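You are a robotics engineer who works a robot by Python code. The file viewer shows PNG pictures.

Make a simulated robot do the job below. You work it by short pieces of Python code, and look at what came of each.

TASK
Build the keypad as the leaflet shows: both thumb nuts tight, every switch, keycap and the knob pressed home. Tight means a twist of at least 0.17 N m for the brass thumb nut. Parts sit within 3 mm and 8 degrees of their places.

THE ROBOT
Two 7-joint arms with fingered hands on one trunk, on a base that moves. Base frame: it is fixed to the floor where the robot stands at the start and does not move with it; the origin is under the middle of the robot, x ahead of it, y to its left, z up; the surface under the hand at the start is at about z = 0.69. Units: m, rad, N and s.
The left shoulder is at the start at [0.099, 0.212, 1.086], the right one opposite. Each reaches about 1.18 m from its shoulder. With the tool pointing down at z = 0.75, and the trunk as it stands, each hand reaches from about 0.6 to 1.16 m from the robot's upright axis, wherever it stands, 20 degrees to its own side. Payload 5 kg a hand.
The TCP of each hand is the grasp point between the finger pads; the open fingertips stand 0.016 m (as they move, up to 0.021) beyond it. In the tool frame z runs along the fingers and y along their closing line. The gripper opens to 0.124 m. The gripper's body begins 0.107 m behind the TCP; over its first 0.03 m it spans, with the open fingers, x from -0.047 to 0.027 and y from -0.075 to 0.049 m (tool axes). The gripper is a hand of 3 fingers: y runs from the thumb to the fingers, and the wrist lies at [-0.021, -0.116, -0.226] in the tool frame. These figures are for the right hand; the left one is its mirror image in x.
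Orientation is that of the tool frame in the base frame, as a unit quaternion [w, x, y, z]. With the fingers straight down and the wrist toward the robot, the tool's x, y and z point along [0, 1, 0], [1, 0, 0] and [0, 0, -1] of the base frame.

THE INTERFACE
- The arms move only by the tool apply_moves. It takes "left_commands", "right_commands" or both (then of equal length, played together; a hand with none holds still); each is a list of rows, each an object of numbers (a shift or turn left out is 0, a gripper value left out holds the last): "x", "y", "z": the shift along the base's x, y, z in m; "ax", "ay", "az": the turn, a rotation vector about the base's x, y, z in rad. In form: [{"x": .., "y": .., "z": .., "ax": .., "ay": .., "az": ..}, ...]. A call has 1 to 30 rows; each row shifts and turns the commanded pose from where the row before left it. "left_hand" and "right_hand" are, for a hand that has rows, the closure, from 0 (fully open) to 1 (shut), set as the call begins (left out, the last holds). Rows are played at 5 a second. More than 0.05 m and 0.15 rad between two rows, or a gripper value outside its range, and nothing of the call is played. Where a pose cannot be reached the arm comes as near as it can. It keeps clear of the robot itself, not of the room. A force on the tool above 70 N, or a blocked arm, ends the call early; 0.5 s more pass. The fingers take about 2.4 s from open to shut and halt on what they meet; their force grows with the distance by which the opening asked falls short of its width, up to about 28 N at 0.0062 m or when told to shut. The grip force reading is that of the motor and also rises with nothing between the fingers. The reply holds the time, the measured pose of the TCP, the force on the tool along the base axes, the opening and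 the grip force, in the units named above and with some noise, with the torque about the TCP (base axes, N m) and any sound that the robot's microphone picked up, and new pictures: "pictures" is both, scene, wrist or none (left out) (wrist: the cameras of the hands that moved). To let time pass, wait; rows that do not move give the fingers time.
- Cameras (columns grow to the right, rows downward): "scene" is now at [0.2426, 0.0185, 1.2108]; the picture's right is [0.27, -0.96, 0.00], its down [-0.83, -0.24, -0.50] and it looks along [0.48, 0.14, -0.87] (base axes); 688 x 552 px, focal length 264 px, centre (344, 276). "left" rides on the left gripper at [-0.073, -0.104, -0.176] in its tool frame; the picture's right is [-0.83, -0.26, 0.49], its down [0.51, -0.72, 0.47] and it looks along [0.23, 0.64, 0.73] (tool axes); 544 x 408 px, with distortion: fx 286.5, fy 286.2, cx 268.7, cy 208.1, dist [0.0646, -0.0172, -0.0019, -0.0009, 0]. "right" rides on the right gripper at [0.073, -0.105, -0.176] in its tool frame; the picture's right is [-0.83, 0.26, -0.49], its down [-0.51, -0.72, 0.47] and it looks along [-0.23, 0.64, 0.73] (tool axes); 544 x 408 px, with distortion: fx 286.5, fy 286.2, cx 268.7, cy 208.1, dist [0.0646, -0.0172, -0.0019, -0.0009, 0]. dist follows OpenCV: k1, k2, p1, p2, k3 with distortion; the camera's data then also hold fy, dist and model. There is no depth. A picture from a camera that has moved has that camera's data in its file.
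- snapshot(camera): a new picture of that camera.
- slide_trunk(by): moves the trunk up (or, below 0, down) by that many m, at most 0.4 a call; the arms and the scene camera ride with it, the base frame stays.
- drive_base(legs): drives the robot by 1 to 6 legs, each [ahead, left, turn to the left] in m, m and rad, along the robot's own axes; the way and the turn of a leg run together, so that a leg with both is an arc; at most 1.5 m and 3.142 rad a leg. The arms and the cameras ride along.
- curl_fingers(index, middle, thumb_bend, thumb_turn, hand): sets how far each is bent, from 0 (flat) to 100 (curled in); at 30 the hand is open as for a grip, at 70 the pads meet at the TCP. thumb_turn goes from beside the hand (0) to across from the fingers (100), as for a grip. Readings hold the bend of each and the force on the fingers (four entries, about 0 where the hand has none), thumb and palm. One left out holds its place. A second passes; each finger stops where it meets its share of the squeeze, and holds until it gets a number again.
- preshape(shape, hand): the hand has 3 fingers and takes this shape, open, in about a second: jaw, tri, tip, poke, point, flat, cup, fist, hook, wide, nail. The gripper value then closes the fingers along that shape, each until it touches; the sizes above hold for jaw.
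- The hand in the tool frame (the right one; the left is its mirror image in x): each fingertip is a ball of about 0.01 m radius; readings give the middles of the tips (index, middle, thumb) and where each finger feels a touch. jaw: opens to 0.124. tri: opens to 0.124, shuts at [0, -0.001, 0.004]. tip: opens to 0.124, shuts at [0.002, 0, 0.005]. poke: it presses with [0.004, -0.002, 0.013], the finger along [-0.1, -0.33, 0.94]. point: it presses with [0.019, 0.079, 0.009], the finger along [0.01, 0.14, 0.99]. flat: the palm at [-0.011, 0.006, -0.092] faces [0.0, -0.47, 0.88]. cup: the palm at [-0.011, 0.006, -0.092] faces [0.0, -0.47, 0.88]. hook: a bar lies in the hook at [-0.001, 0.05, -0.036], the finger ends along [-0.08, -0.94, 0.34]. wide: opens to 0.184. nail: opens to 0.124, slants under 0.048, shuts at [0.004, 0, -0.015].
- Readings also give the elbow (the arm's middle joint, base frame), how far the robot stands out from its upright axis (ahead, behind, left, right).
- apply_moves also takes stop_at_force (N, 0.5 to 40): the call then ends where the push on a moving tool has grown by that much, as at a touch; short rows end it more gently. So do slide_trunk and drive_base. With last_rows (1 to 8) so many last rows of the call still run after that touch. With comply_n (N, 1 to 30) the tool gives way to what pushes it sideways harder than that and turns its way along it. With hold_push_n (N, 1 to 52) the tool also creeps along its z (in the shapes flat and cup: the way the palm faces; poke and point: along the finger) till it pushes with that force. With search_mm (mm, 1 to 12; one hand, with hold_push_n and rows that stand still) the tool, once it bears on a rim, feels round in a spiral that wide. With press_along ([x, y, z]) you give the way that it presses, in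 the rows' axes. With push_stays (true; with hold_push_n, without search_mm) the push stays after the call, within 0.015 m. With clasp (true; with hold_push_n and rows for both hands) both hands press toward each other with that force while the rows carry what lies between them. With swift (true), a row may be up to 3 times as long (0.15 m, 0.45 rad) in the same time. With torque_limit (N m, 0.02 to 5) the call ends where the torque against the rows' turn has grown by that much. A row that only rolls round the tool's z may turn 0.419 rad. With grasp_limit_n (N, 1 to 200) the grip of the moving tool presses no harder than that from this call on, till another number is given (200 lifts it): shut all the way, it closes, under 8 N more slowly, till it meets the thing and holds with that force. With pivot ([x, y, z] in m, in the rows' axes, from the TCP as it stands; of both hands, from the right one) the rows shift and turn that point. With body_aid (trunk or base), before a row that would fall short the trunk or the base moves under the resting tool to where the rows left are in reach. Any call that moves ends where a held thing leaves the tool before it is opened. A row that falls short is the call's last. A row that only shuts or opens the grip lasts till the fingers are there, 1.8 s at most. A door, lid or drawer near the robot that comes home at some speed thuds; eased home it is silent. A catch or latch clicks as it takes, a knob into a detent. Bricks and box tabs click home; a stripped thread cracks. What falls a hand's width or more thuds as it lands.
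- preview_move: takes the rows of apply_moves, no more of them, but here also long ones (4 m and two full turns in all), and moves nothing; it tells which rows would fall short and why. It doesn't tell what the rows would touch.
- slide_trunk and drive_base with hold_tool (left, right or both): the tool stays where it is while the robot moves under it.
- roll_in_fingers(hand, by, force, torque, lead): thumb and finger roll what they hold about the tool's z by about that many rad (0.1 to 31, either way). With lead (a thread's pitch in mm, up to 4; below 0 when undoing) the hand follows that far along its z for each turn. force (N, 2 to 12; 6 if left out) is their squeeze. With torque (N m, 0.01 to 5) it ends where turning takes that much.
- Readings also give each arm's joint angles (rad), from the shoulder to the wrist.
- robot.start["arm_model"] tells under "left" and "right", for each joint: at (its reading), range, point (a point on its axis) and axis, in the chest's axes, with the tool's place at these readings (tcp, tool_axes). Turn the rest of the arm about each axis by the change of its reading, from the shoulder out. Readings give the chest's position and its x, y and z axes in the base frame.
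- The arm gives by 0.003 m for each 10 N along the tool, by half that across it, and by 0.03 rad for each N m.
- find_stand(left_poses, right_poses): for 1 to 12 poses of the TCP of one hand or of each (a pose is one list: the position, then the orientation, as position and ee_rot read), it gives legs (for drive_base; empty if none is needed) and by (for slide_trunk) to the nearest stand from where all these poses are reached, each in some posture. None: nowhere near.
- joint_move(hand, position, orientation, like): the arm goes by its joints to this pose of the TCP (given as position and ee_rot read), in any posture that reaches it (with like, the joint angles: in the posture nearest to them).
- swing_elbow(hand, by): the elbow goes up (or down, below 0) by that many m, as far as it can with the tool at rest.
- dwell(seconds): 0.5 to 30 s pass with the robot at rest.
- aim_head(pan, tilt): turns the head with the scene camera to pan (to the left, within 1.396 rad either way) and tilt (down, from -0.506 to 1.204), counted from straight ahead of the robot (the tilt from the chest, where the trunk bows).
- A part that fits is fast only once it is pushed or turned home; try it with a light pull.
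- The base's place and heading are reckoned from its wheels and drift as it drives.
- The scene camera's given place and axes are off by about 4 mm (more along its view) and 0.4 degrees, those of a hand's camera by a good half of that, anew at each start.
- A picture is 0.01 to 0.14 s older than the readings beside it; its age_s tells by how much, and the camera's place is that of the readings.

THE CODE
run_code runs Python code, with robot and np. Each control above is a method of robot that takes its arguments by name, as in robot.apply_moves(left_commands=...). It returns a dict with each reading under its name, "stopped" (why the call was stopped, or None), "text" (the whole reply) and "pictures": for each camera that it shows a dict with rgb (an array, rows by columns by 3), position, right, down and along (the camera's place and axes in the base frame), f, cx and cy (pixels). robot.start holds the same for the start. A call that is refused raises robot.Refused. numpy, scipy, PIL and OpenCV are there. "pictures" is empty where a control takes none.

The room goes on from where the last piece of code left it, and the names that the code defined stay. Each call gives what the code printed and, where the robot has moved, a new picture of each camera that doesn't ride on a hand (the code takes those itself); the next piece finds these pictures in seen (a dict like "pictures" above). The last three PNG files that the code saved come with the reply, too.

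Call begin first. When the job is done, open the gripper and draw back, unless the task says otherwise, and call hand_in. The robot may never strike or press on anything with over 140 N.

Request:
begin()

```text
The code runs in /workdir/runs/start0.
time_s: 0.0
left_position: [0.598, 0.3131, 0.9842]
left_ee_rot: [0.0, 0.707, 0.708, 0.001]
left_wrist_force: [0.6, -0.6, -0.4]
left_ft_torque: [-0.01, 0.01, 0.0]
left_finger_gap: 0.1237
left_grasp_force: 0.0
left_shape: jaw
left_bend: [30.0, 30.0, 30.0, 97.0]
left_finger forces: [0.0, 0.0, 0.0, 0.1, 0.1, 0.1]
left_fingertips: [[-0.0088, 0.0706, 0.0039], [0.0161, 0.0707, 0.0055], [0.0003, -0.0728, 0.0019]]
left_joint angles: [1.363, 0.997, -0.192, 2.354, 1.091, -1.908, 0.784]
left_elbow: [0.3025, 0.6116, 0.9126]
right_position: [0.66, -0.2135, 1.0112]
right_ee_rot: [0.0, 0.707, 0.707, 0.0]
right_wrist_force: [-0.3, 0.3, -0.7]
right_ft_torque: [-0.01, 0.0, 0.0]
right_finger_gap: 0.1235
right_grasp_force: 0.1
right_shape: jaw
right_bend: [30.0, 30.0, 30.0, 97.0]
right_finger forces: [0.1, 0.0, 0.1, 0.0, 0.0, 0.0]
right_fingertips: [[0.0083, 0.0711, 0.0034], [-0.0161, 0.0718, 0.0048], [-0.0006, -0.0719, 0.0024]]
right_joint angles: [1.799, 0.899, -0.698, 2.231, -2.07, 1.862, -2.161]
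right_elbow: [0.4004, -0.5692, 0.9897]
trunk travel left (down, up): [-0.275, 0.288]
robot x, y, heading: [0.0027, 0.0019, 0.0]
stands out: [0.756, 0.297, 0.706, 0.665]
chest position: [0.0831, 0.0004, 1.0983]
chest axes: [[0.8074, 0.0, -0.59], [0.0, 1.0, 0.0], [0.59, 0.0, 0.8074]]
head pan, tilt: [0.278, 1.045]
at 0 s; pictures: scene
```

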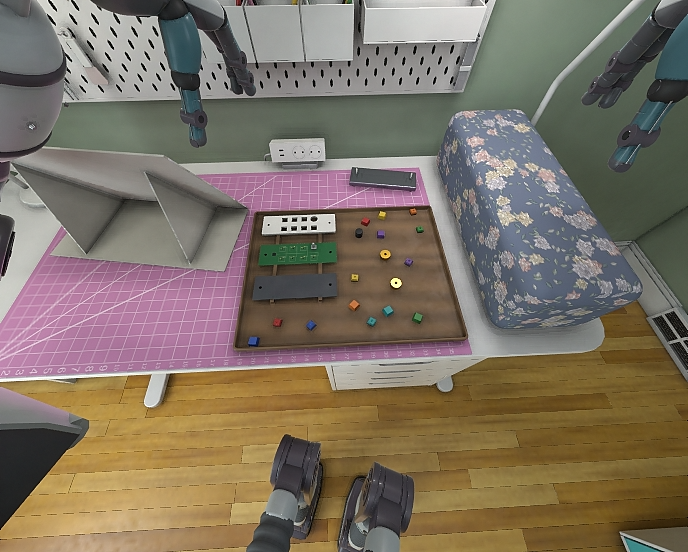

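```python
import numpy as np, cv2
from PIL import Image
print(robot.start.keys())
for k,v in robot.start.items():
    if k not in ('pictures','text'): print(k, v)
s=robot.start['pictures']['scene']
print({k:v for k,v in s.items() if k!='rgb'})
def save(rgb,name,scale=1,crop=None):
    im=Image.fromarray(np.asarray(rgb).astype(np.uint8))
    if crop: im=im.crop(crop)
    if scale!=1: im=im.resize((int(im.width*scale),int(im.height*scale)),Image.LANCZOS)
    im.save(name)
save(s['rgb'],'a.png',4,(220,150,480,370))
l=robot.snapshot(camera='left'); print(l.keys()); print(l['text'])
r=robot.snapshot(camera='right')
save(l['pictures']['left']['rgb'],'l.png',2)
save(r['pictures']['right']['rgb'],'r.png',2)
```

```text
dict_keys(['stopped', 'text', 'time_s', 'left_position', 'left_ee_rot', 'left_wrist_force', 'left_ft_torque', 'left_finger_gap', 'left_grasp_force', 'left_shape', 'left_bend', 'left_finger forces', 'left_fingertips', 'left_joint angles', 'left_elbow', 'right_position', 'right_ee_rot', 'right_wrist_force', 'right_ft_torque', 'right_finger_gap', 'right_grasp_force', 'right_shape', 'right_bend', 'right_finger forces', 'right_fingertips', 'right_joint angles', 'right_elbow', 'trunk travel left (down, up)', 'robot x, y, heading', 'stands out', 'chest position', 'chest axes', 'head pan, tilt', 'pictures', 'arm_model'])
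stopped None
time_s 0.0
left_position [0.598, 0.3131, 0.9842]
left_ee_rot [0.0, 0.707, 0.708, 0.001]
left_wrist_force [0.6, -0.6, -0.4]
left_ft_torque [-0.01, 0.01, 0.0]
left_finger_gap 0.1237
left_grasp_force 0.0
left_shape jaw
left_bend [30.0, 30.0, 30.0, 97.0]
left_finger forces [0.0, 0.0, 0.0, 0.1, 0.1, 0.1]
left_fingertips [[-0.0088, 0.0706, 0.0039], [0.0161, 0.0707, 0.0055], [0.0003, -0.0728, 0.0019]]
left_joint angles [1.363, 0.997, -0.192, 2.354, 1.091, -1.908, 0.784]
left_elbow [0.3025, 0.6116, 0.9126]
right_position [0.66, -0.2135, 1.0112]
right_ee_rot [0.0, 0.707, 0.707, 0.0]
right_wrist_force [-0.3, 0.3, -0.7]
right_ft_torque [-0.01, 0.0, 0.0]
right_finger_gap 0.1235
right_grasp_force 0.1
right_shape jaw
right_bend [30.0, 30.0, 30.0, 97.0]
right_finger forces [0.1, 0.0, 0.1, 0.0, 0.0, 0.0]
right_fingertips [[0.0083, 0.0711, 0.0034], [-0.0161, 0.0718, 0.0048], [-0.0006, -0.0719, 0.0024]]
right_joint angles [1.799, 0.899, -0.698, 2.231, -2.07, 1.862, -2.161]
right_elbow [0.4004, -0.5692, 0.9897]
trunk travel left (down, up) [-0.275, 0.288]
robot x, y, heading [0.0027, 0.0019, 0.0]
stands out [0.756, 0.297, 0.706, 0.665]
chest position [0.0831, 0.0004, 1.0983]
chest axes [[0.8074, 0.0, -0.59], [0.0, 1.0, 0.0], [0.59, 0.0, 0.8074]]
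head pan, tilt [0.278, 1.045]
arm_model {'left': {'at': [1.3638, 0.99588, -0.19199, 2.35497, 1.09083, -1.9073, 0.784], 'range': [[-1.15192, 2.96706], [-0.40143, 2.56563], [-2.56563, 2.56563], [0.03491, 2.51327], [-2.86234, 2.86234], [-2.00713, 2.00713], [-3.00197, 3.00197]], 'point': [[0.02, 0.1279, 0.0], [0.02, 0.2117, 0.0], [0.0964, 0.3322, -0.016], [0.2874, 0.6095, -0.0202], [0.2928, 0.5341, 0.1045], [0.2562, 0.334, 0.3254], [0.3089, 0.334, 0.3095]], 'axis': [[0.0, -1.0, 0.0], [0.2056, 0.0, 0.9786], [-0.5321, -0.8393, 0.1118], [0.767, -0.5337, -0.3562], [0.1219, 0.6662, -0.7358], [-0.2047, -0.7085, -0.6754], [-0.957, -0.0001, 0.2901]], 'slides': [False, False, False, False, False, False, False], 'tcp': [0.4827, 0.3127, 0.2116], 'tool_axes': [[-0.0003, 1.0, -0.0005], [0.8076, 0.0005, 0.5897], [0.5897, -0.0003, -0.8076]]}, 'right': {'at': [1.80013, 0.89954, -0.69848, 2.23123, -2.07048, 1.86296, -2.16002], 'range': [[-1.15192, 2.96706], [-0.40143, 2.56563], [-2.56563, 2.56563], [0.03491, 2.51327], [-2.86234, 2.86234], [-2.00713, 2.00713], [-3.00197, 3.00197]], 'point': [[0.02, -0.128, 0.0], [0.02, -0.2117, 0.0], [0.1069, -0.3241, 0.0203], [0.3211, -0.572, 0.0985], [0.3281, -0.4728, 0.2052], [0.2915, -0.2337, 0.3832], [0.3441, -0.2337, 0.3673]], 'axis': [[0.0, -1.0, 0.0], [0.2273, 0.0, -0.9738], [0.6057, -0.783, 0.1414], [-0.7301, -0.4763, 0.4899], [-0.1219, 0.7962, 0.5926], [-0.2402, 0.5556, -0.796], [0.9573, -0.0001, -0.289]], 'slides': [False, False, False, False, False, False, False], 'tcp': [0.5181, -0.2124, 0.2696], 'tool_axes': [[0.0001, 1.0, -0.0001], [0.8069, 0.0, 0.5906], [0.5906, -0.0001, -0.8069]]}}
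{'position': array([0.2426, 0.0185, 1.2108]), 'right': array([ 0.2737, -0.9618,  0.    ]), 'down': array([-0.832 , -0.2368, -0.5017]), 'along': array([ 0.4825,  0.1373, -0.8651]), 'f': 264.4, 'cx': 344.0, 'cy': 276.0, 'age_s': 0.02}
dict_keys(['stopped', 'text', 'taken', 'pictures'])
taken
at 0 s; pictures: a.png, l.png, r.png
```

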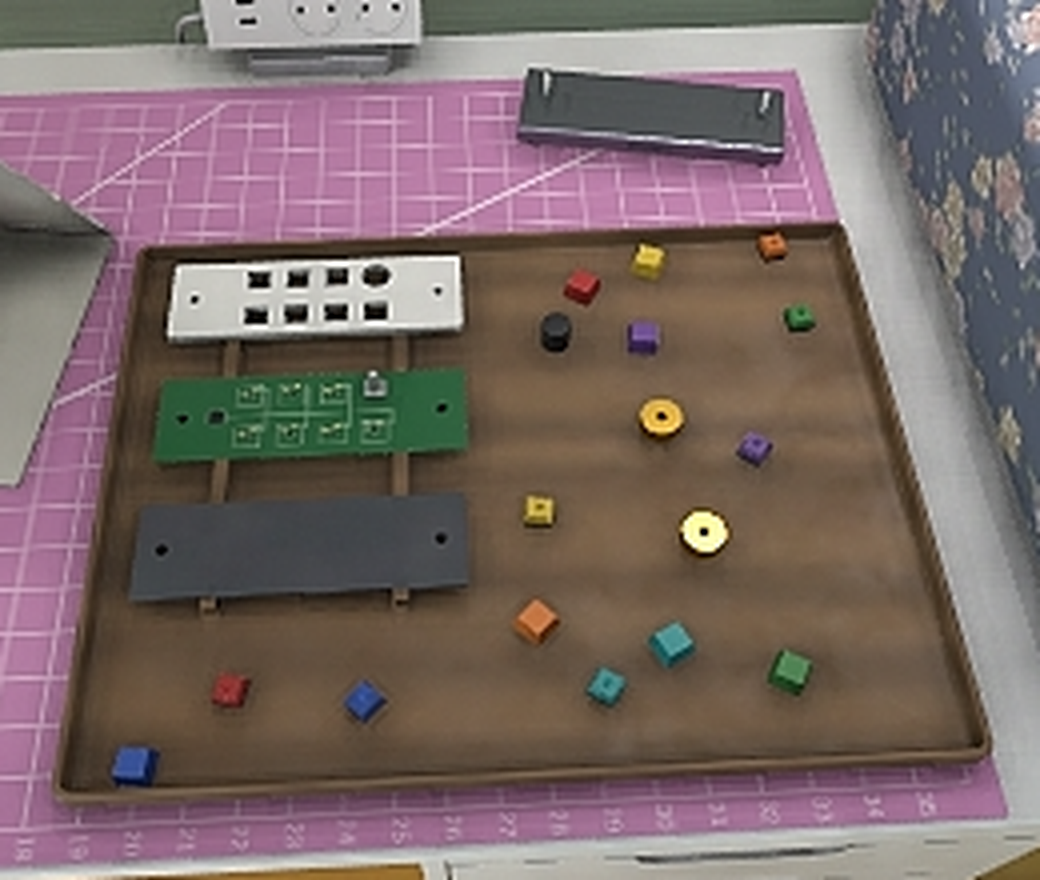

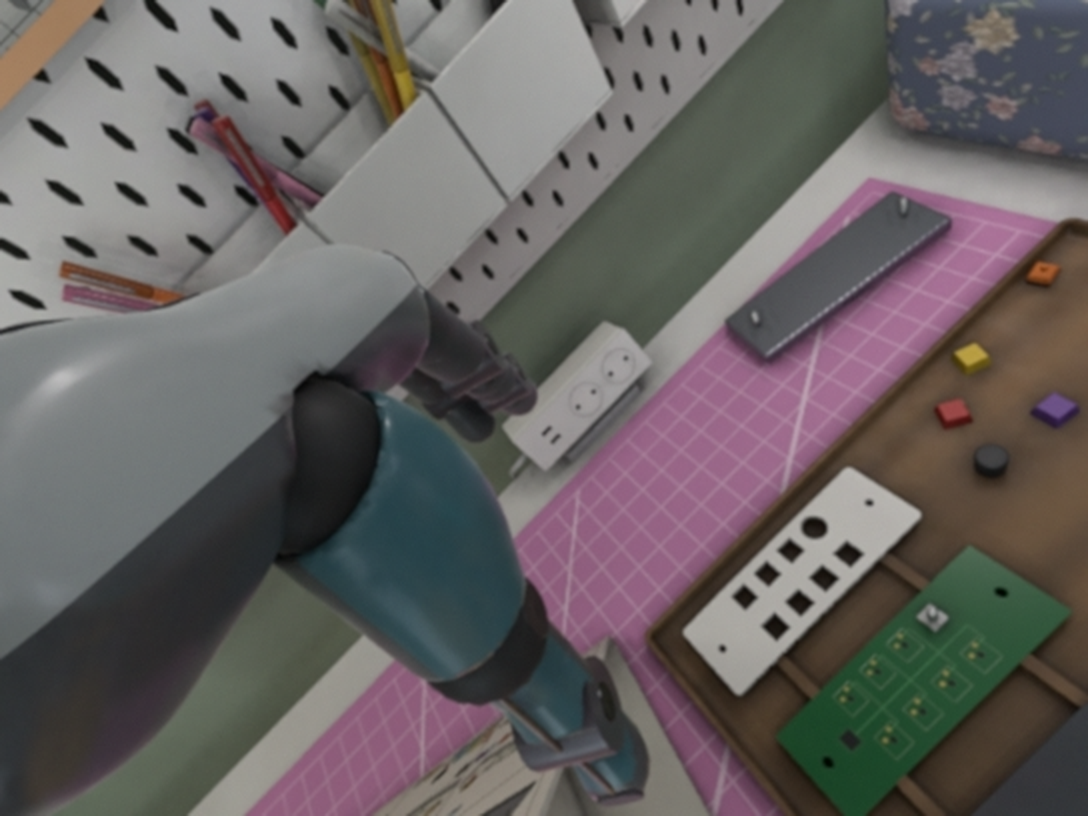

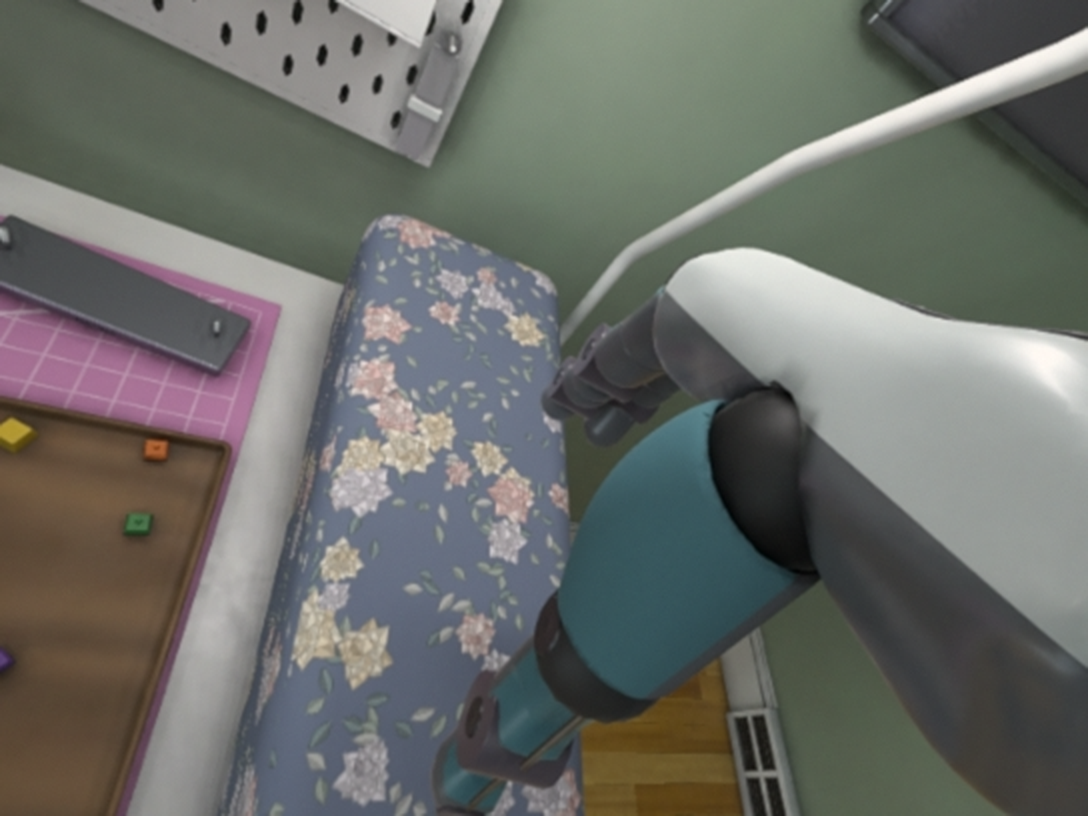

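```python
from scipy.spatial.transform import Rotation as Rot
np.set_printoptions(precision=4,suppress=True,linewidth=160)
print({k:v for k,v in l['pictures']['left'].items() if k!='rgb'})
def camK(c):
    fx=c['f']; fy=c.get('fy',fx)
    K=np.array([[fx,0,c['cx']],[0,fy,c['cy']],[0,0,1.]])
    d=np.array(c.get('dist',[0,0,0,0,0]),float)
    return K,d
def camR(c): # columns: right, down, along
    R=np.array([c['right'],c['down'],c['along']],float).T
    u,_,vt=np.linalg.svd(R); return u@vt
def rays(c,uv):
    K,d=camK(c)
    uv=np.array(uv,float).reshape(-1,1,2)
    n=cv2.undistortPoints(uv,K,d).reshape(-1,2)
    v=np.c_[n,np.ones(len(n))]@camR(c).T
    return v/np.linalg.norm(v,axis=1,keepdims=True)
def onz(c,uv,z):
    v=rays(c,uv); p=np.array(c['position'],float)
    t=(z-p[2])/v[:,2]
    return p+v*t[:,None]
def proj(c,P):
    K,d=camK(c)
    P=np.array(P,float).reshape(-1,3)
    q=(P-np.array(c['position']))@camR(c)
    uv,_=cv2.projectPoints(q.reshape(-1,1,3),np.zeros(3),np.zeros(3),K,d)
    return uv.reshape(-1,2)
def tri(obs):
    A=np.zeros((3,3));b=np.zeros(3)
    for c,uv in obs:
        v=rays(c,[uv])[0];p=np.array(c['position'])
        M=np.eye(3)-np.outer(v,v);A+=M;b+=M@p
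    P=np.linalg.solve(A,b)
    return P,[np.round(proj(c,P)[0]-np.array(uv),1) for c,uv in obs]
S0=s; L0=l['pictures']['left']; R0=r['pictures']['right']
def sa(x,y): return (220+x/4-0.5,150+y/4-0.5)
print('orange sw',tri([(S0,sa(772,244)),(L0,(1043/2,271/2)),(R0,(156/2,449/2))]))
print('yellow cap',tri([(S0,sa(648,258)),(L0,(971/2,356/2)),(R0,(14/2,433/2))]))
print('stud R',tri([(S0,sa(767,93)),(L0,(902/2,200/2)),(R0,(216/2,323/2))]))
print('mat corner',tri([(S0,sa(797,70)),(L0,(869/2,179/2)),(R0,(280/2,305/2))]))
for n,uv in dict(trayFL=sa(57,797),trayFR=sa(990,752),trayBL=sa(140,247),trayBR=sa(842,225),base1=sa(520,138),base2=sa(783,160),base3=sa(530,70),base4=sa(785,93),st1=(50,256),st2=(226,270),st3=(248,208),desk1=(0,380),desk2=(600,350),wall1=(200,163),wall2=(436,156)).items():
    print(n,onz(S0,[uv],0.69)[0])
save(s['rgb'],'a.png',4,(0,120,260,300))
```

```text
{'position': array([0.4928, 0.2407, 1.1601]), 'right': array([-0.2615, -0.8304, -0.4921]), 'down': array([-0.7226,  0.5064, -0.4705]), 'along': array([ 0.6398,  0.2326, -0.7325]), 'f': 286.5, 'cx': 268.7, 'cy': 208.1, 'fy': 286.2, 'dist': array([ 0.0646, -0.0172, -0.0019, -0.0009,  0.    ]), 'model': 'radial', 'age_s': 0.026}
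orange sw (array([ 0.7456, -0.0161,  0.7168]), [array([-0.5,  0.9]), array([ 2. , -0.5]), array([ 0.6, -2.1])])
yellow cap (array([0.7141, 0.056 , 0.7148]), [array([-0.4,  1.1]), array([ 1.5, -0.7]), array([ 0.2, -2.4])])
stud R (array([0.8547, 0.0101, 0.7387]), [array([-1.1,  1.5]), array([ 2. , -1.2]), array([ 0.8, -2.3])])
mat corner (array([ 0.9304, -0.0073,  0.7038]), [array([-1.3,  1.5]), array([ 1.3, -1.8]), array([ 0.6, -1.4])])
trayFL [0.315  0.2642 0.69  ]
trayFR [ 0.4635 -0.1752  0.69  ]
trayBL [0.6591 0.384  0.69  ]
trayBR [ 0.8067 -0.0617  0.69  ]
base1 [0.8292 0.1691 0.69  ]
base2 [ 0.8582 -0.0145  0.69  ]
base3 [0.9023 0.1813 0.69  ]
base4 [ 0.9288 -0.0058  0.69  ]
st1 [0.3944 0.7896 0.69  ]
st2 [0.474  0.3674 0.69  ]
st3 [0.6651 0.4058 0.69  ]
desk1 [0.1441 0.6536 0.69  ]
desk2 [ 0.5092 -0.4271  0.69  ]
wall1 [0.7941 0.6287 0.69  ]
wall2 [ 1.0232 -0.055   0.69  ]
at 0 s; pictures: a.png
```

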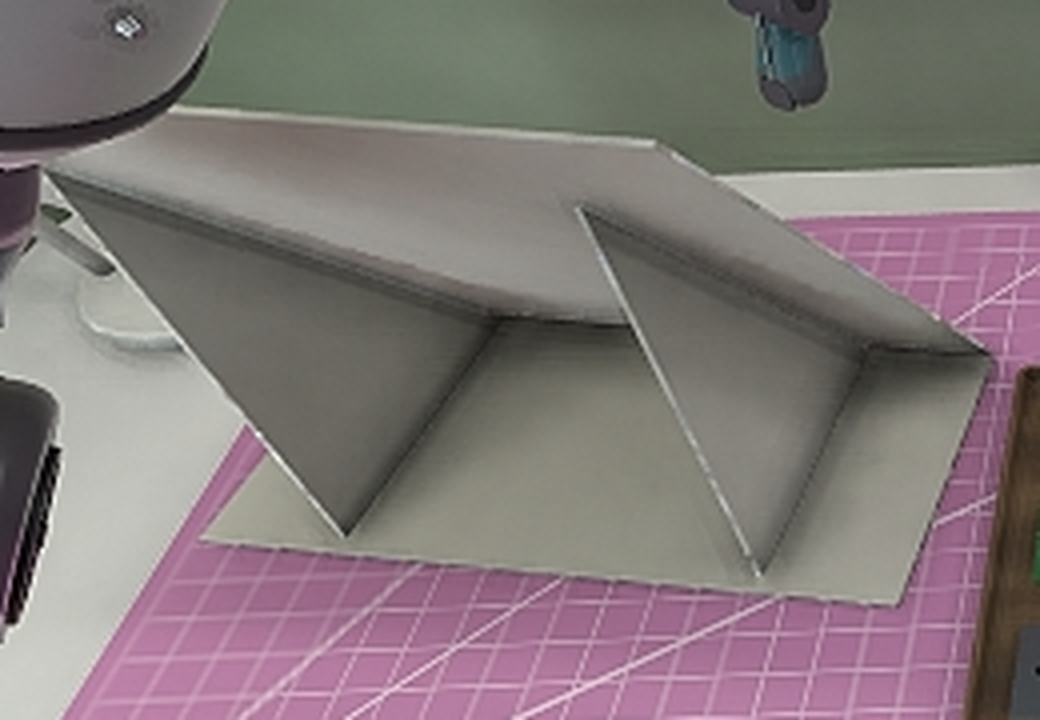

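```python
r1=robot.aim_head(pan=0.8,tilt=0.6); S1=r1['pictures']['scene']; save(S1['rgb'],'a.png',1.5)
r2=robot.aim_head(pan=0.1,tilt=0.2); S2=r2['pictures']['scene']; save(S2['rgb'],'b.png',1.5)
r3=robot.aim_head(pan=-0.5,tilt=0.4); S3=r3['pictures']['scene']; save(S3['rgb'],'c.png',1.5)
r4=robot.aim_head(pan=0.5,tilt=0.9)
print(r4['text'])
```

```text
time_s: 5.9
left_position: [0.598, 0.3131, 0.9842]
left_ee_rot: [0.0, 0.707, 0.708, 0.001]
left_wrist_force: [0.7, -0.1, -0.5]
left_ft_torque: [-0.04, 0.03, 0.02]
left_finger_gap: 0.1237
left_grasp_force: 0.1
left_shape: jaw
left_bend: [30.0, 30.0, 30.0, 97.0]
left_finger forces: [0.0, 0.0, 0.1, 0.0, 0.1, 0.0]
left_fingertips: [[-0.0088, 0.0706, 0.0039], [0.0161, 0.0707, 0.0055], [0.0003, -0.0728, 0.0019]]
left_joint angles: [1.363, 0.997, -0.192, 2.354, 1.091, -1.908, 0.784]
left_elbow: [0.3025, 0.6116, 0.9126]
right_position: [0.66, -0.2135, 1.0112]
right_ee_rot: [0.0, 0.707, 0.707, 0.0]
right_wrist_force: [0.3, 0.0, 0.2]
right_ft_torque: [-0.02, -0.02, 0.01]
right_finger_gap: 0.1235
right_grasp_force: 0.0
right_shape: jaw
right_bend: [30.0, 30.0, 30.0, 97.0]
right_finger forces: [0.1, 0.0, 0.0, 0.1, 0.1, 0.0]
right_fingertips: [[0.0083, 0.0711, 0.0034], [-0.0161, 0.0718, 0.0048], [-0.0006, -0.0719, 0.0024]]
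right_joint angles: [1.799, 0.899, -0.698, 2.231, -2.07, 1.862, -2.161]
right_elbow: [0.4004, -0.5692, 0.9897]
trunk travel left (down, up): [-0.275, 0.288]
robot x, y, heading: [0.0027, 0.0019, 0.0]
stands out: [0.756, 0.297, 0.706, 0.665]
chest position: [0.0831, 0.0004, 1.0983]
chest axes: [[0.8074, 0.0, -0.59], [0.0, 1.0, 0.0], [0.59, 0.0, 0.8074]]
head pan, tilt: [0.499, 0.899]
at 6 s; pictures: scene, a.png, b.png, c.png
```

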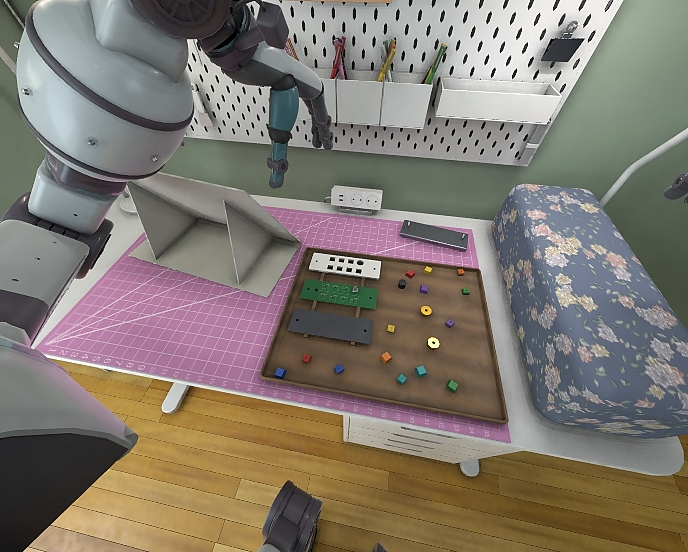

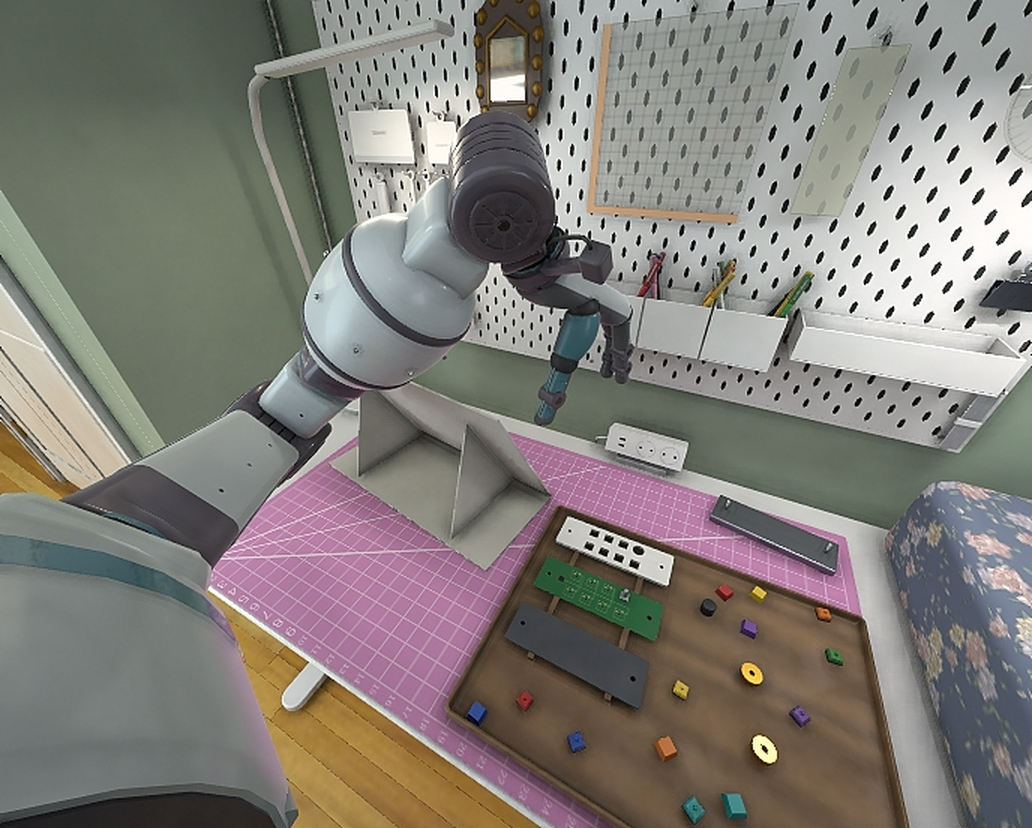

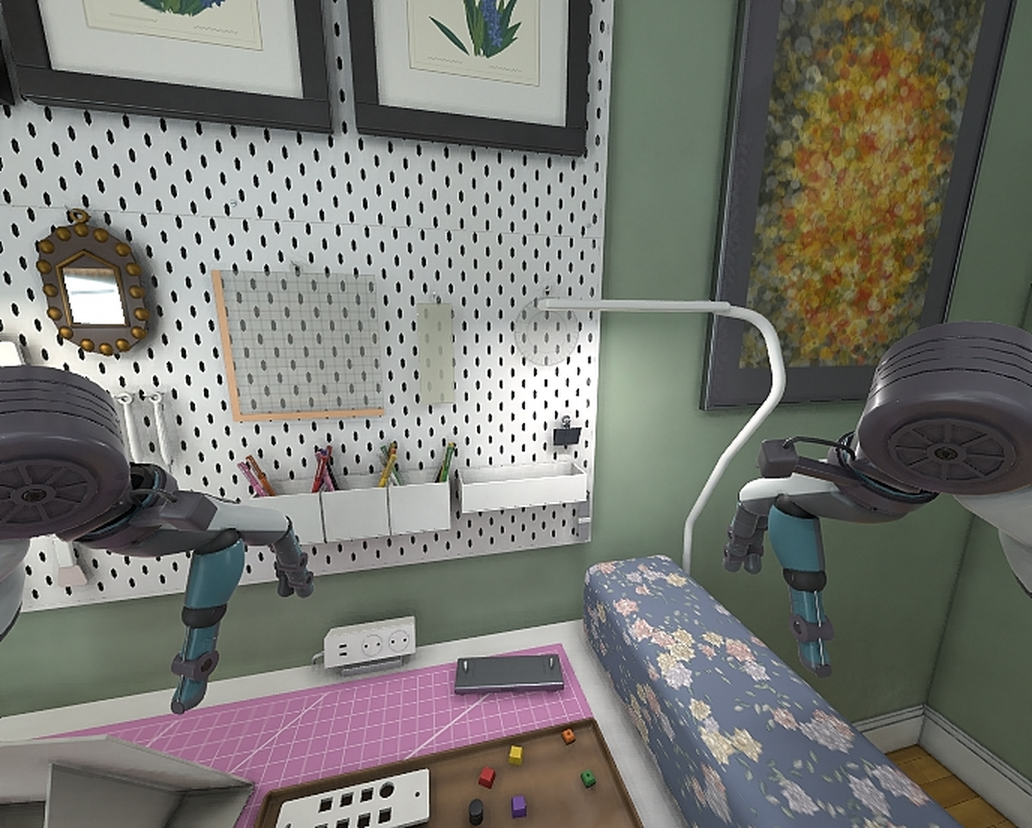

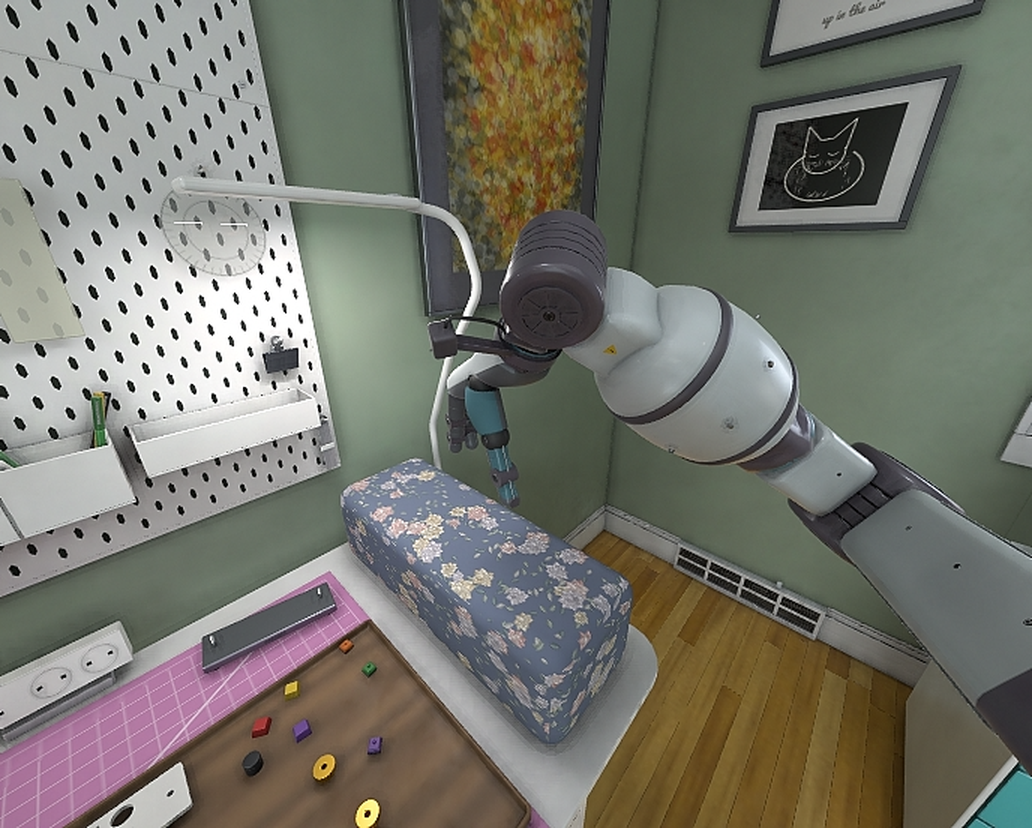

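```python
S4=seen['scene']
print('cup bottom corner',tri([(S0,(353,60)),(L0,(610/2,90/2))]))
print('cup junction',tri([(S0,(304,61)),(L0,(508/2,200/2))]))
print('pegboard corner',tri([(S0,(463,92)),(R0,(428/2,166/2))]))
print('stand corner',tri([(S0,(248,208)),(L0,(608/2,637/2))]))
print('tray BL',tri([(S0,sa(140,247)),(L0,(648/2,635/2))]))
print('tray BR',tri([(S0,sa(842,225)),(R0,(229/2,445/2))]))
print('power top corner',tri([(S0,(324,138)),(L0,(607/2,322/2))]))
# stand top corner: over the right base edge
for z in [0.85,0.88,0.9,0.92,0.95]:
    print(z,onz(S0,[(164.5,155)],z), onz(S0,[(20,145)],z))
print(onz(S0,[(50,256),(226,270),(248,208)],0.705))
print('lamp R',tri([(S3,(418/1.5,205/1.5)),(S2,(728/1.5,306/1.5))]))
for c,uv in [(S2,(540/1.5,303/1.5)),(S2,(728/1.5,306/1.5)),(S1,(450/1.5,28/1.5)),(S1,(258/1.5,70/1.5))]:
    v=rays(c,[uv])[0]; print(c['position'],v,[np.array(c['position'])+v*t for t in (0.6,0.7,0.8)])
```

```text
cup bottom corner (array([0.8787, 0.1815, 0.9605]), [array([-0.6,  1.8]), array([-0.5, -2.7])])
cup junction (array([0.8329, 0.2711, 0.9669]), [array([-0.6,  1.4]), array([-0.4, -2.2])])
pegboard corner (array([ 1.0038, -0.0666,  0.878 ]), [array([0.2, 0.6]), array([-0.2, -1. ])])
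stand corner (array([0.6455, 0.3891, 0.7135]), [array([-0.4,  0.1]), array([ 0.3, -0.6])])
tray BL (array([0.6272, 0.3548, 0.7307]), [array([ 0.3, -0.1]), array([-0.2,  0.6])])
tray BR (array([ 0.7659, -0.0562,  0.7274]), [array([0.1, 0.1]), array([-0.1, -0.2])])
power top corner (array([0.898 , 0.2656, 0.7658]), [array([-1. ,  1.1]), array([ 0.1, -2. ])])
0.85 [[0.6272 0.5287 0.85  ]] [[0.5699 0.8573 0.85  ]]
0.88 [[0.5952 0.4863 0.88  ]] [[0.5427 0.7875 0.88  ]]
0.9 [[0.5739 0.458  0.9   ]] [[0.5246 0.741  0.9   ]]
0.92 [[0.5526 0.4297 0.92  ]] [[0.5064 0.6945 0.92  ]]
0.95 [[0.5206 0.3873 0.95  ]] [[0.4792 0.6248 0.95  ]]
[[0.39   0.7674 0.705 ]
 [0.4673 0.3574 0.705 ]
 [0.6529 0.3947 0.705 ]]
lamp R (array([ 0.8235, -0.2089,  1.3163]), [array([ 0.1, -0.8]), array([-0.3,  0.7])])
[0.2717 0.0094 1.2835] [0.9966 0.0411 0.0715] [array([0.8697, 0.0341, 1.3264]), array([0.9693, 0.0382, 1.3335]), array([1.069 , 0.0423, 1.3407])]
[0.2717 0.0094 1.2835] [ 0.9281 -0.368   0.0574] [array([ 0.8285, -0.2114,  1.3179]), array([ 0.9214, -0.2482,  1.3237]), array([ 1.0142, -0.285 ,  1.3294])]
[0.2401 0.0641 1.2463] [0.5972 0.784  0.1695] [array([0.5984, 0.5345, 1.348 ]), array([0.6582, 0.6129, 1.3649]), array([0.7179, 0.6913, 1.3819])]
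[0.2401 0.0641 1.2463] [0.3055 0.9467 0.1022] [array([0.4234, 0.6321, 1.3076]), array([0.4539, 0.7268, 1.3179]), array([0.4845, 0.8215, 1.3281])]
at 6 s; pictures: none, as the robot has not moved
```

```python
S5=robot.aim_head(pan=1.35,tilt=-0.2)['pictures']['scene']; save(S5['rgb'],'a.png',1.5)
S6=robot.aim_head(pan=0.45,tilt=-0.3)['pictures']['scene']; save(S6['rgb'],'b.png',1.5)
print(S5['position'],S6['position'])
r4=robot.aim_head(pan=0.7,tilt=0.5)
```

```text
[0.1964 0.0824 1.3199] [0.2496 0.0348 1.3281]
at 11 s; pictures: scene, a.png, b.png
```

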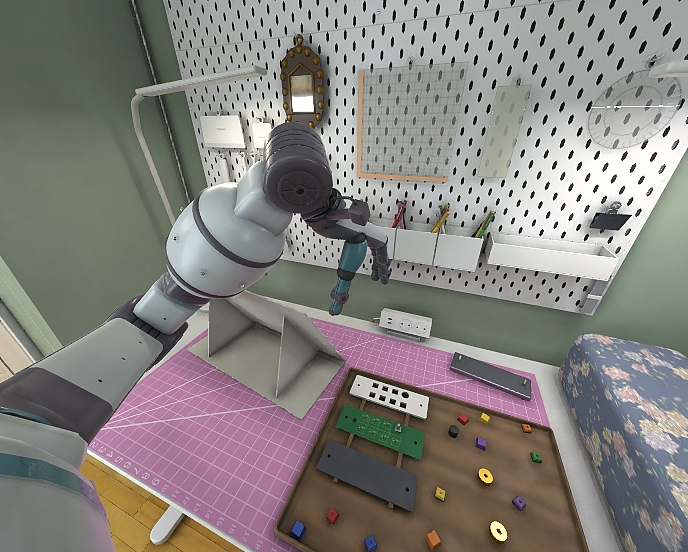

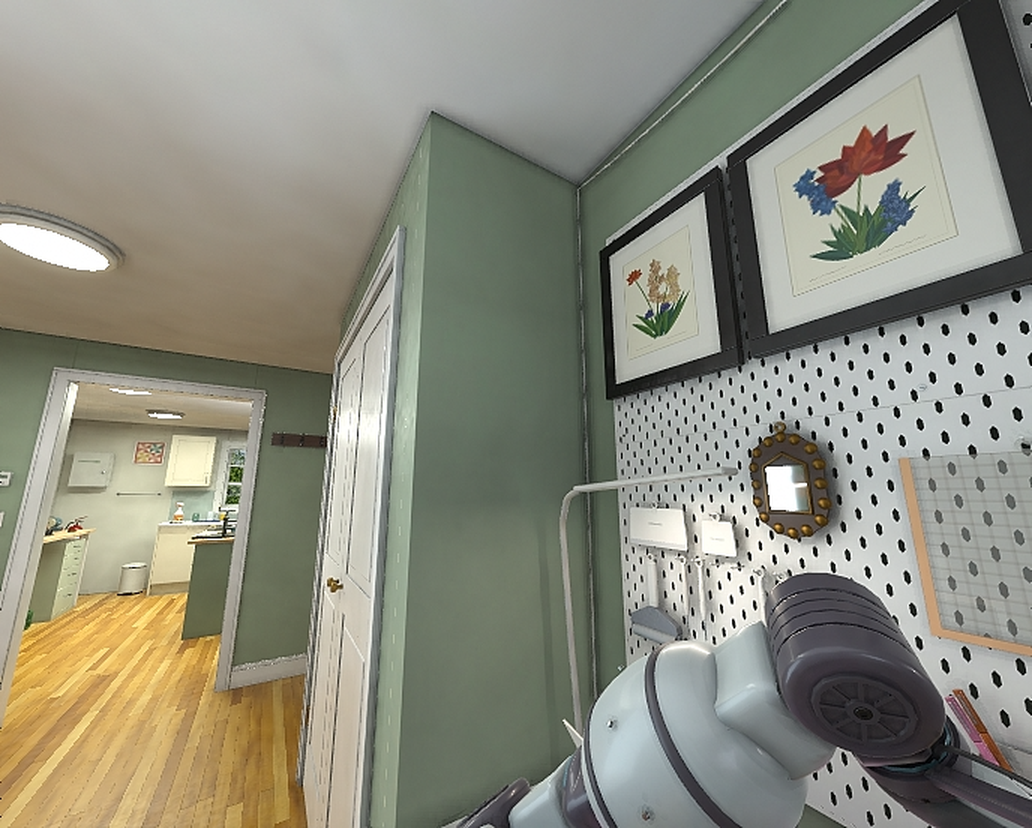

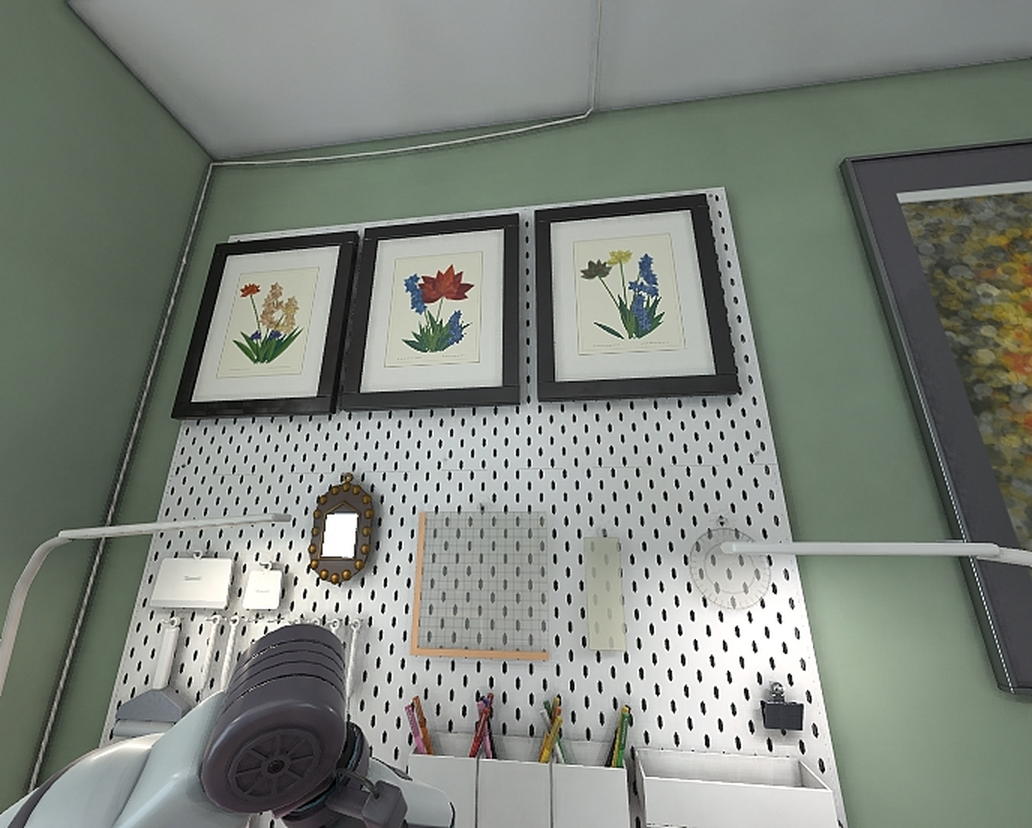

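```python
U=np.array([0.948,0.318,0]);U/=np.linalg.norm(U);V=np.array([-U[1],U[0],0]);Z=np.array([0,0,1.])
D=np.array([U,V,Z]) # base->desk
def d2b(p): return np.array(p)@D
def b2d(p): return np.array(p)@D.T
for n,o in dict(Ltip=[(S1,(450/1.5,28/1.5)),(S5,(735/1.5,471/1.5)),(S6,(290/1.5,517/1.5))],
  Lroot=[(S1,(258/1.5,70/1.5)),(S5,(575/1.5,489/1.5)),(S6,(60/1.5,535/1.5))],
  Rtip=[(S2,(538/1.5,303/1.5)),(S3,(175/1.5,186/1.5)),(S6,(722/1.5,548/1.5))]).items():
    P,e=tri(o); print(n,P,b2d(P),e)
def onu(c,uv,u):
    v=rays(c,[uv])[0];p=np.array(c['position']);t=(u-p@U)/(v@U);return b2d(p+t*v)
print('cups left',onu(S2,(266/1.5,497/1.5),0.876), 'cups right',onu(S2,(450/1.5,484/1.5),0.876),'trough',onu(S2,(462/1.5,486/1.5),0.86),onu(S2,(586/1.5,476/1.5),0.86))
print('pens',onu(S2,(240/1.5,457/1.5),0.9),'hooks',onu(S2,(157/1.5,397/1.5),0.92),onu(S2,(75/1.5,580/1.5),0.92))
AM=robot.start['arm_model']
def chest(rd):
    return np.array(rd['chest position']),np.array(rd['chest axes']).T
def fk(hand,q,ch):
    m=AM[hand];R=np.eye(3);t=np.zeros(3);pts=[]
    for i in range(7):
        p=np.array(m['point'][i]);a=np.array(m['axis'][i]);a=a/np.linalg.norm(a)
        pts.append(R@p+t)
        Ri=Rot.from_rotvec(a*(q[i]-m['at'][i])).as_matrix()
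        t=t+R@(p-Ri@p);R=R@Ri
    tcp=R@np.array(m['tcp'])+t;Rt=R@np.array(m['tool_axes']).T
    cp,cR=ch
    return cR@tcp+cp,cR@Rt,np.array(pts)@cR.T+cp
ch=chest(robot.start)
for h in ('left','right'):
    p,R_,pts=fk(h,AM[h]['at'],ch);print(p,R_,pts,b2d(pts),sep='\n')
```

```text
Ltip [0.6225 0.5647 1.354 ] [0.7698 0.3375 1.354 ] [array([0.5, 0.6]), array([ 0.2, -0.5]), array([-0.7,  0.2])]
Lroot [0.4901 0.8451 1.3308] [0.7334 0.6454 1.3308] [array([-1.1, -0.2]), array([0.1, 0.2]), array([ 1.2, -0.2])]
Rtip [0.7743 0.0316 1.3174] [ 0.7441 -0.2163  1.3174] [array([0.5, 1.2]), array([-1.2, -0.7]), array([-0.1, -0.8])]
cups left [0.876  0.1595 1.0472] cups right [ 0.876  -0.1081  1.044 ] trough [ 0.86   -0.126   1.0452] [ 0.86   -0.3366  1.0445]
pens [0.9    0.1959 1.1037] hooks [0.92   0.2978 1.1941] [0.92   0.4432 0.9246]
[0.5977 0.3131 0.9844]
[[-0.0005  1.     -0.0004]
 [ 1.      0.0005 -0.0003]
 [-0.0002 -0.0004 -1.    ]]
[[0.0992 0.1283 1.0865]
 [0.0992 0.2121 1.0865]
 [0.1515 0.3326 1.0285]
 [0.3032 0.6099 0.9124]
 [0.3812 0.5345 1.0099]
 [0.4819 0.3344 1.2099]
 [0.5151 0.3344 1.1659]]
[[0.1349 0.0901 1.0865]
 [0.1615 0.1695 1.0865]
 [0.2494 0.2672 1.0285]
 [0.4815 0.4818 0.9124]
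 [0.5314 0.3855 1.0099]
 [0.5633 0.1638 1.2099]
 [0.5947 0.1532 1.1659]]
[ 0.6605 -0.212   1.0103]
[[ 0.      0.9999  0.0008]
 [ 1.      0.     -0.0001]
 [-0.0001  0.0008 -0.9999]]
[[ 0.0992 -0.1276  1.0865]
 [ 0.0992 -0.2113  1.0865]
 [ 0.1814 -0.3237  1.0516]
 [ 0.4005 -0.5716  0.9884]
 [ 0.4691 -0.4724  1.0704]
 [ 0.5445 -0.2333  1.2357]
 [ 0.5776 -0.2333  1.1918]]
[[ 0.0535 -0.1525  1.0865]
 [ 0.0269 -0.2319  1.0865]
 [ 0.069  -0.3646  1.0516]
 [ 0.1979 -0.6693  0.9884]
 [ 0.2945 -0.5971  1.0704]
 [ 0.4421 -0.3944  1.2357]
 [ 0.4734 -0.4049  1.1918]]
at 11 s; pictures: none, as the robot has not moved
```

```python
from scipy.optimize import minimize, least_squares
from scipy.spatial import ConvexHull
CAM={'left':dict(p=np.array([-0.073,-0.104,-0.176])),'right':dict(p=np.array([0.073,-0.105,-0.176]))}
def qR(q): return Rot.from_quat([q[1],q[2],q[3],q[0]]).as_matrix()
def Rq(R):
    q=Rot.from_matrix(R).as_quat(); return [q[3],q[0],q[1],q[2]]
for h,c in (('left',L0),('right',R0)):
    Rt=qR(robot.start[h+'_ee_rot']); CAM[h]['R']=Rt.T@camR(c); CAM[h]['p']=Rt.T@(c['position']-np.array(robot.start[h+'_position'])); print(CAM[h])
def vcam(h,p,R):
    c=dict(L0 if h=='left' else R0); c.pop('rgb',None)
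    Rc=R@CAM[h]['R']; c.update(position=p+R@CAM[h]['p'],right=Rc[:,0],down=Rc[:,1],along=Rc[:,2]); return c
standpts=np.array([[0.744,0.167,0.71],[0.80,0.58,0.71],[0.557,0.19,0.71],[0.614,0.604,0.71],[0.65,0.18,0.93],[0.705,0.595,0.93]])
HS=ConvexHull(standpts).equations
def segd(P,a,b):
    a=np.array(a);b=np.array(b);t=np.clip((P-a)@(b-a)/((b-a)@(b-a)),0,1);return np.linalg.norm(P-a-t[:,None]*(b-a),axis=1)
def boxd(P,lo,hi):
    d=np.maximum(np.array(lo)-P,P-np.array(hi));return np.linalg.norm(np.maximum(d,0),axis=1)+np.minimum(d.max(1),0)
def obst(P):
    P=b2d(P)
    return dict(peg=boxd(P,[0.905,-0.4,0.87],[2,1.2,2]),wall=0.945-P[:,0],cups=boxd(P,[0.855,-0.35,0.95],[1,0.2,1.06]),pens=boxd(P,[0.87,-0.13,1.0],[1,0.2,1.14]),
      lampL=segd(P,[0.77,0.33,1.35],[0.73,0.65,1.33])-0.025,lampR=segd(P,[0.744,-0.21,1.317],[0.714,-0.46,1.316])-0.025,
      stand=(P@HS[:,:3].T+HS[:,3]).max(1),bolster=boxd(P,[0.37,-0.6,0.7],[0.93,-0.36,0.87]),power=boxd(P,[0.86,-0.05,0.7],[0.95,0.12,0.78]))
def spheres(h,p,R,pts):
    sx=1 if h=='right' else -1
    S=[];r=[];n=[]
    for t in (0.5,0.75,1): S.append(pts[1]+t*(pts[3]-pts[1]));r.append(0.065);n.append('upper')
    for t,rr in ((0.2,0.06),(0.4,0.07),(0.6,0.08),(0.8,0.06),(1,0.07)): S.append(pts[3]+t*(pts[5]-pts[3]));r.append(rr);n.append('fore')
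    for q,rr,nn in (([-0.015,-0.06,-0.16],0.05,'hand'),([-0.008,-0.01,-0.125],0.045,'hand'),([-0.005,0.04,-0.09],0.035,'hand'),([-0.005,0.045,-0.04],0.03,'fing'),([0,-0.045,-0.06],0.03,'thumb'),([0,0,-0.005],0.025,'tip'),([0.073,-0.108,-0.185],0.03,'cam')):
        S.append(p+R@(np.array(q)*[sx,1,1]));r.append(rr);n.append(nn)
    return np.array(S),np.array(r),n
def clear(h,q,ch,verbose=False):
    p,R,pts=fk(h,q,ch);S,r,n=spheres(h,p,R,pts);o=obst(S)
    M=np.array([o[k]-r for k in o])
    if verbose:
        i,j=np.unravel_index(M.argmin(),M.shape);return round(M.min(),3),list(o)[i],n[j]
    return M
leaf=d2b(np.array([[0.74,0.18,0.73],[0.795,0.57,0.73],[0.71,0.58,0.915],[0.655,0.19,0.915]]));lc=leaf.mean(0)
def cost(q,ch,h='left'):
    p,R,pts=fk(h,q,ch);c=vcam(h,p,R)
    qq=(leaf-c['position'])@camR(c); zz=np.maximum(qq[:,2],0.03)
    uv=np.c_[qq[:,0]/zz*286+269,qq[:,1]/zz*286+208]
    out=np.maximum(np.array([285,0])-uv,0)+np.maximum(uv-np.array([544,408]),0)
    a=0.5*np.sum(uv[:,0]*np.roll(uv[:,1],-1)-uv[:,1]*np.roll(uv[:,0],-1))
    M=clear(h,q,ch)
    nrm=d2b([0.9,-0.124,0.42]); v=c['position']-lc; cs=v@nrm/np.linalg.norm(v)
    return -cs*3+np.linalg.norm(v)*5+np.sum(out**2)/5000+3000*np.sum(np.minimum(M-0.03,0)**2)+0.02*np.sum((q-np.array(AM[h]['at']))**2)
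bnds=[(a+0.12,b-0.12) for a,b in AM['left']['range']]
rng=np.random.default_rng(0);res=[]
import time;t0=time.time()
for i in range(14):
    q0=np.clip(np.array(AM['left']['at'])+rng.normal(size=7)*[.4,.4,.6,.4,1,1,1.5],[b[0] for b in bnds],[b[1] for b in bnds])
    o=minimize(cost,q0,args=(ch,),bounds=bnds,method='SLSQP',options=dict(maxiter=80));res.append((o.fun,o.x))
res.sort(key=lambda t:t[0]);print(time.time()-t0)
for f,q in res[:6]:
    p,R,pts=fk('left',q,ch);c=vcam('left',p,R)
    print(round(f,2),q.round(2),clear('left',q,ch,True));print('  tcp',b2d(p),'cam',b2d(c['position']),'elbow',b2d(pts[3]),'wrist',b2d(pts[5]),'z',b2d(R[:,2]),'y',b2d(R[:,1]));print('  ',proj(c,leaf).round(0).tolist())
```

```text
{'p': array([-0.072 , -0.1051, -0.1762]), 'R': array([[-0.8307,  0.5067,  0.2306],
       [-0.2634, -0.7226,  0.6391],
       [ 0.4905,  0.4702,  0.7337]])}
{'p': array([ 0.0748, -0.1047, -0.1744]), 'R': array([[-0.8298, -0.508 , -0.231 ],
       [ 0.2627, -0.7209,  0.6413],
       [-0.4923,  0.4715,  0.7317]])}
19.256919860839844
0.09 [ 0.61  1.99  0.01  1.88  2.08 -1.89  2.23] (np.float64(0.028), 'stand', 'thumb')
  tcp [0.6316 0.3453 0.9953] cam [0.7823 0.3383 1.1518] elbow [0.3385 0.5702 1.2823] wrist [0.7167 0.3442 1.2351] z [-0.3343 -0.4572 -0.8241] y [-0.2516  0.886  -0.3895]
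   [[562.0, 320.0], [424.0, -3.0], [279.0, -17.0], [435.0, 423.0]]
0.09 [ 0.61  1.99  0.01  1.88  2.08 -1.89  2.24] (np.float64(0.028), 'stand', 'thumb')
  tcp [0.6316 0.3451 0.9954] cam [0.7823 0.3379 1.1518] elbow [0.3387 0.57   1.2825] wrist [0.7167 0.3438 1.2351] z [-0.3342 -0.4563 -0.8246] y [-0.2514  0.8864 -0.3886]
   [[562.0, 320.0], [424.0, -3.0], [279.0, -16.0], [435.0, 423.0]]
0.46 [ 0.05  2.07  0.45  1.71  1.68 -1.54 -0.09] (np.float64(0.029), 'peg', 'fore')
  tcp [0.765  0.3693 0.9505] cam [0.7257 0.2372 1.1186] elbow [0.4452 0.5096 1.271 ] wrist [0.8058 0.2687 1.1806] z [-0.4089  0.6774 -0.6115] y [ 0.5742 -0.3298 -0.7493]
   [[377.0, 18.0], [277.0, 283.0], [300.0, 418.0], [564.0, -15.0]]
0.47 [ 2.4   1.33 -1.56  1.68  1.41 -1.89 -0.14] (np.float64(0.029), 'peg', 'fore')
  tcp [0.7682 0.3857 0.963 ] cam [0.7281 0.2703 1.1428] elbow [0.4464 0.5545 1.116 ] wrist [0.8057 0.3103 1.203 ] z [-0.4114  0.5989 -0.687 ] y [ 0.6029 -0.3865 -0.698 ]
   [[387.0, 34.0], [277.0, 288.0], [299.0, 420.0], [565.0, -16.0]]
0.5 [ 2.1   1.37 -1.16  1.61  1.44 -1.89 -0.2 ] (np.float64(0.029), 'peg', 'fore')
  tcp [0.7722 0.4148 0.9723] cam [0.731  0.3261 1.1664] elbow [0.429  0.5678 1.0874] wrist [0.8057 0.3771 1.2216] z [-0.4114  0.4763 -0.777 ] y [ 0.6319 -0.4653 -0.6198]
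   [[396.0, 53.0], [276.0, 297.0], [299.0, 422.0], [566.0, -17.0]]
0.98 [ 0.32  2.06  0.14  1.6  -0.97  1.27  1.84] (np.float64(0.029), 'peg', 'fore')
  tcp [0.8005 0.3941 0.9661] cam [0.7178 0.411  1.1664] elbow [0.3945 0.5333 1.2952] wrist [0.8059 0.3867 1.2203] z [ 0.1052  0.4713 -0.8757] y [-0.0689 -0.875  -0.4792]
   [[274.0, 112.0], [407.0, 349.0], [563.0, 425.0], [284.0, -16.0]]
at 11 s; pictures: none, as the robot has not moved
```

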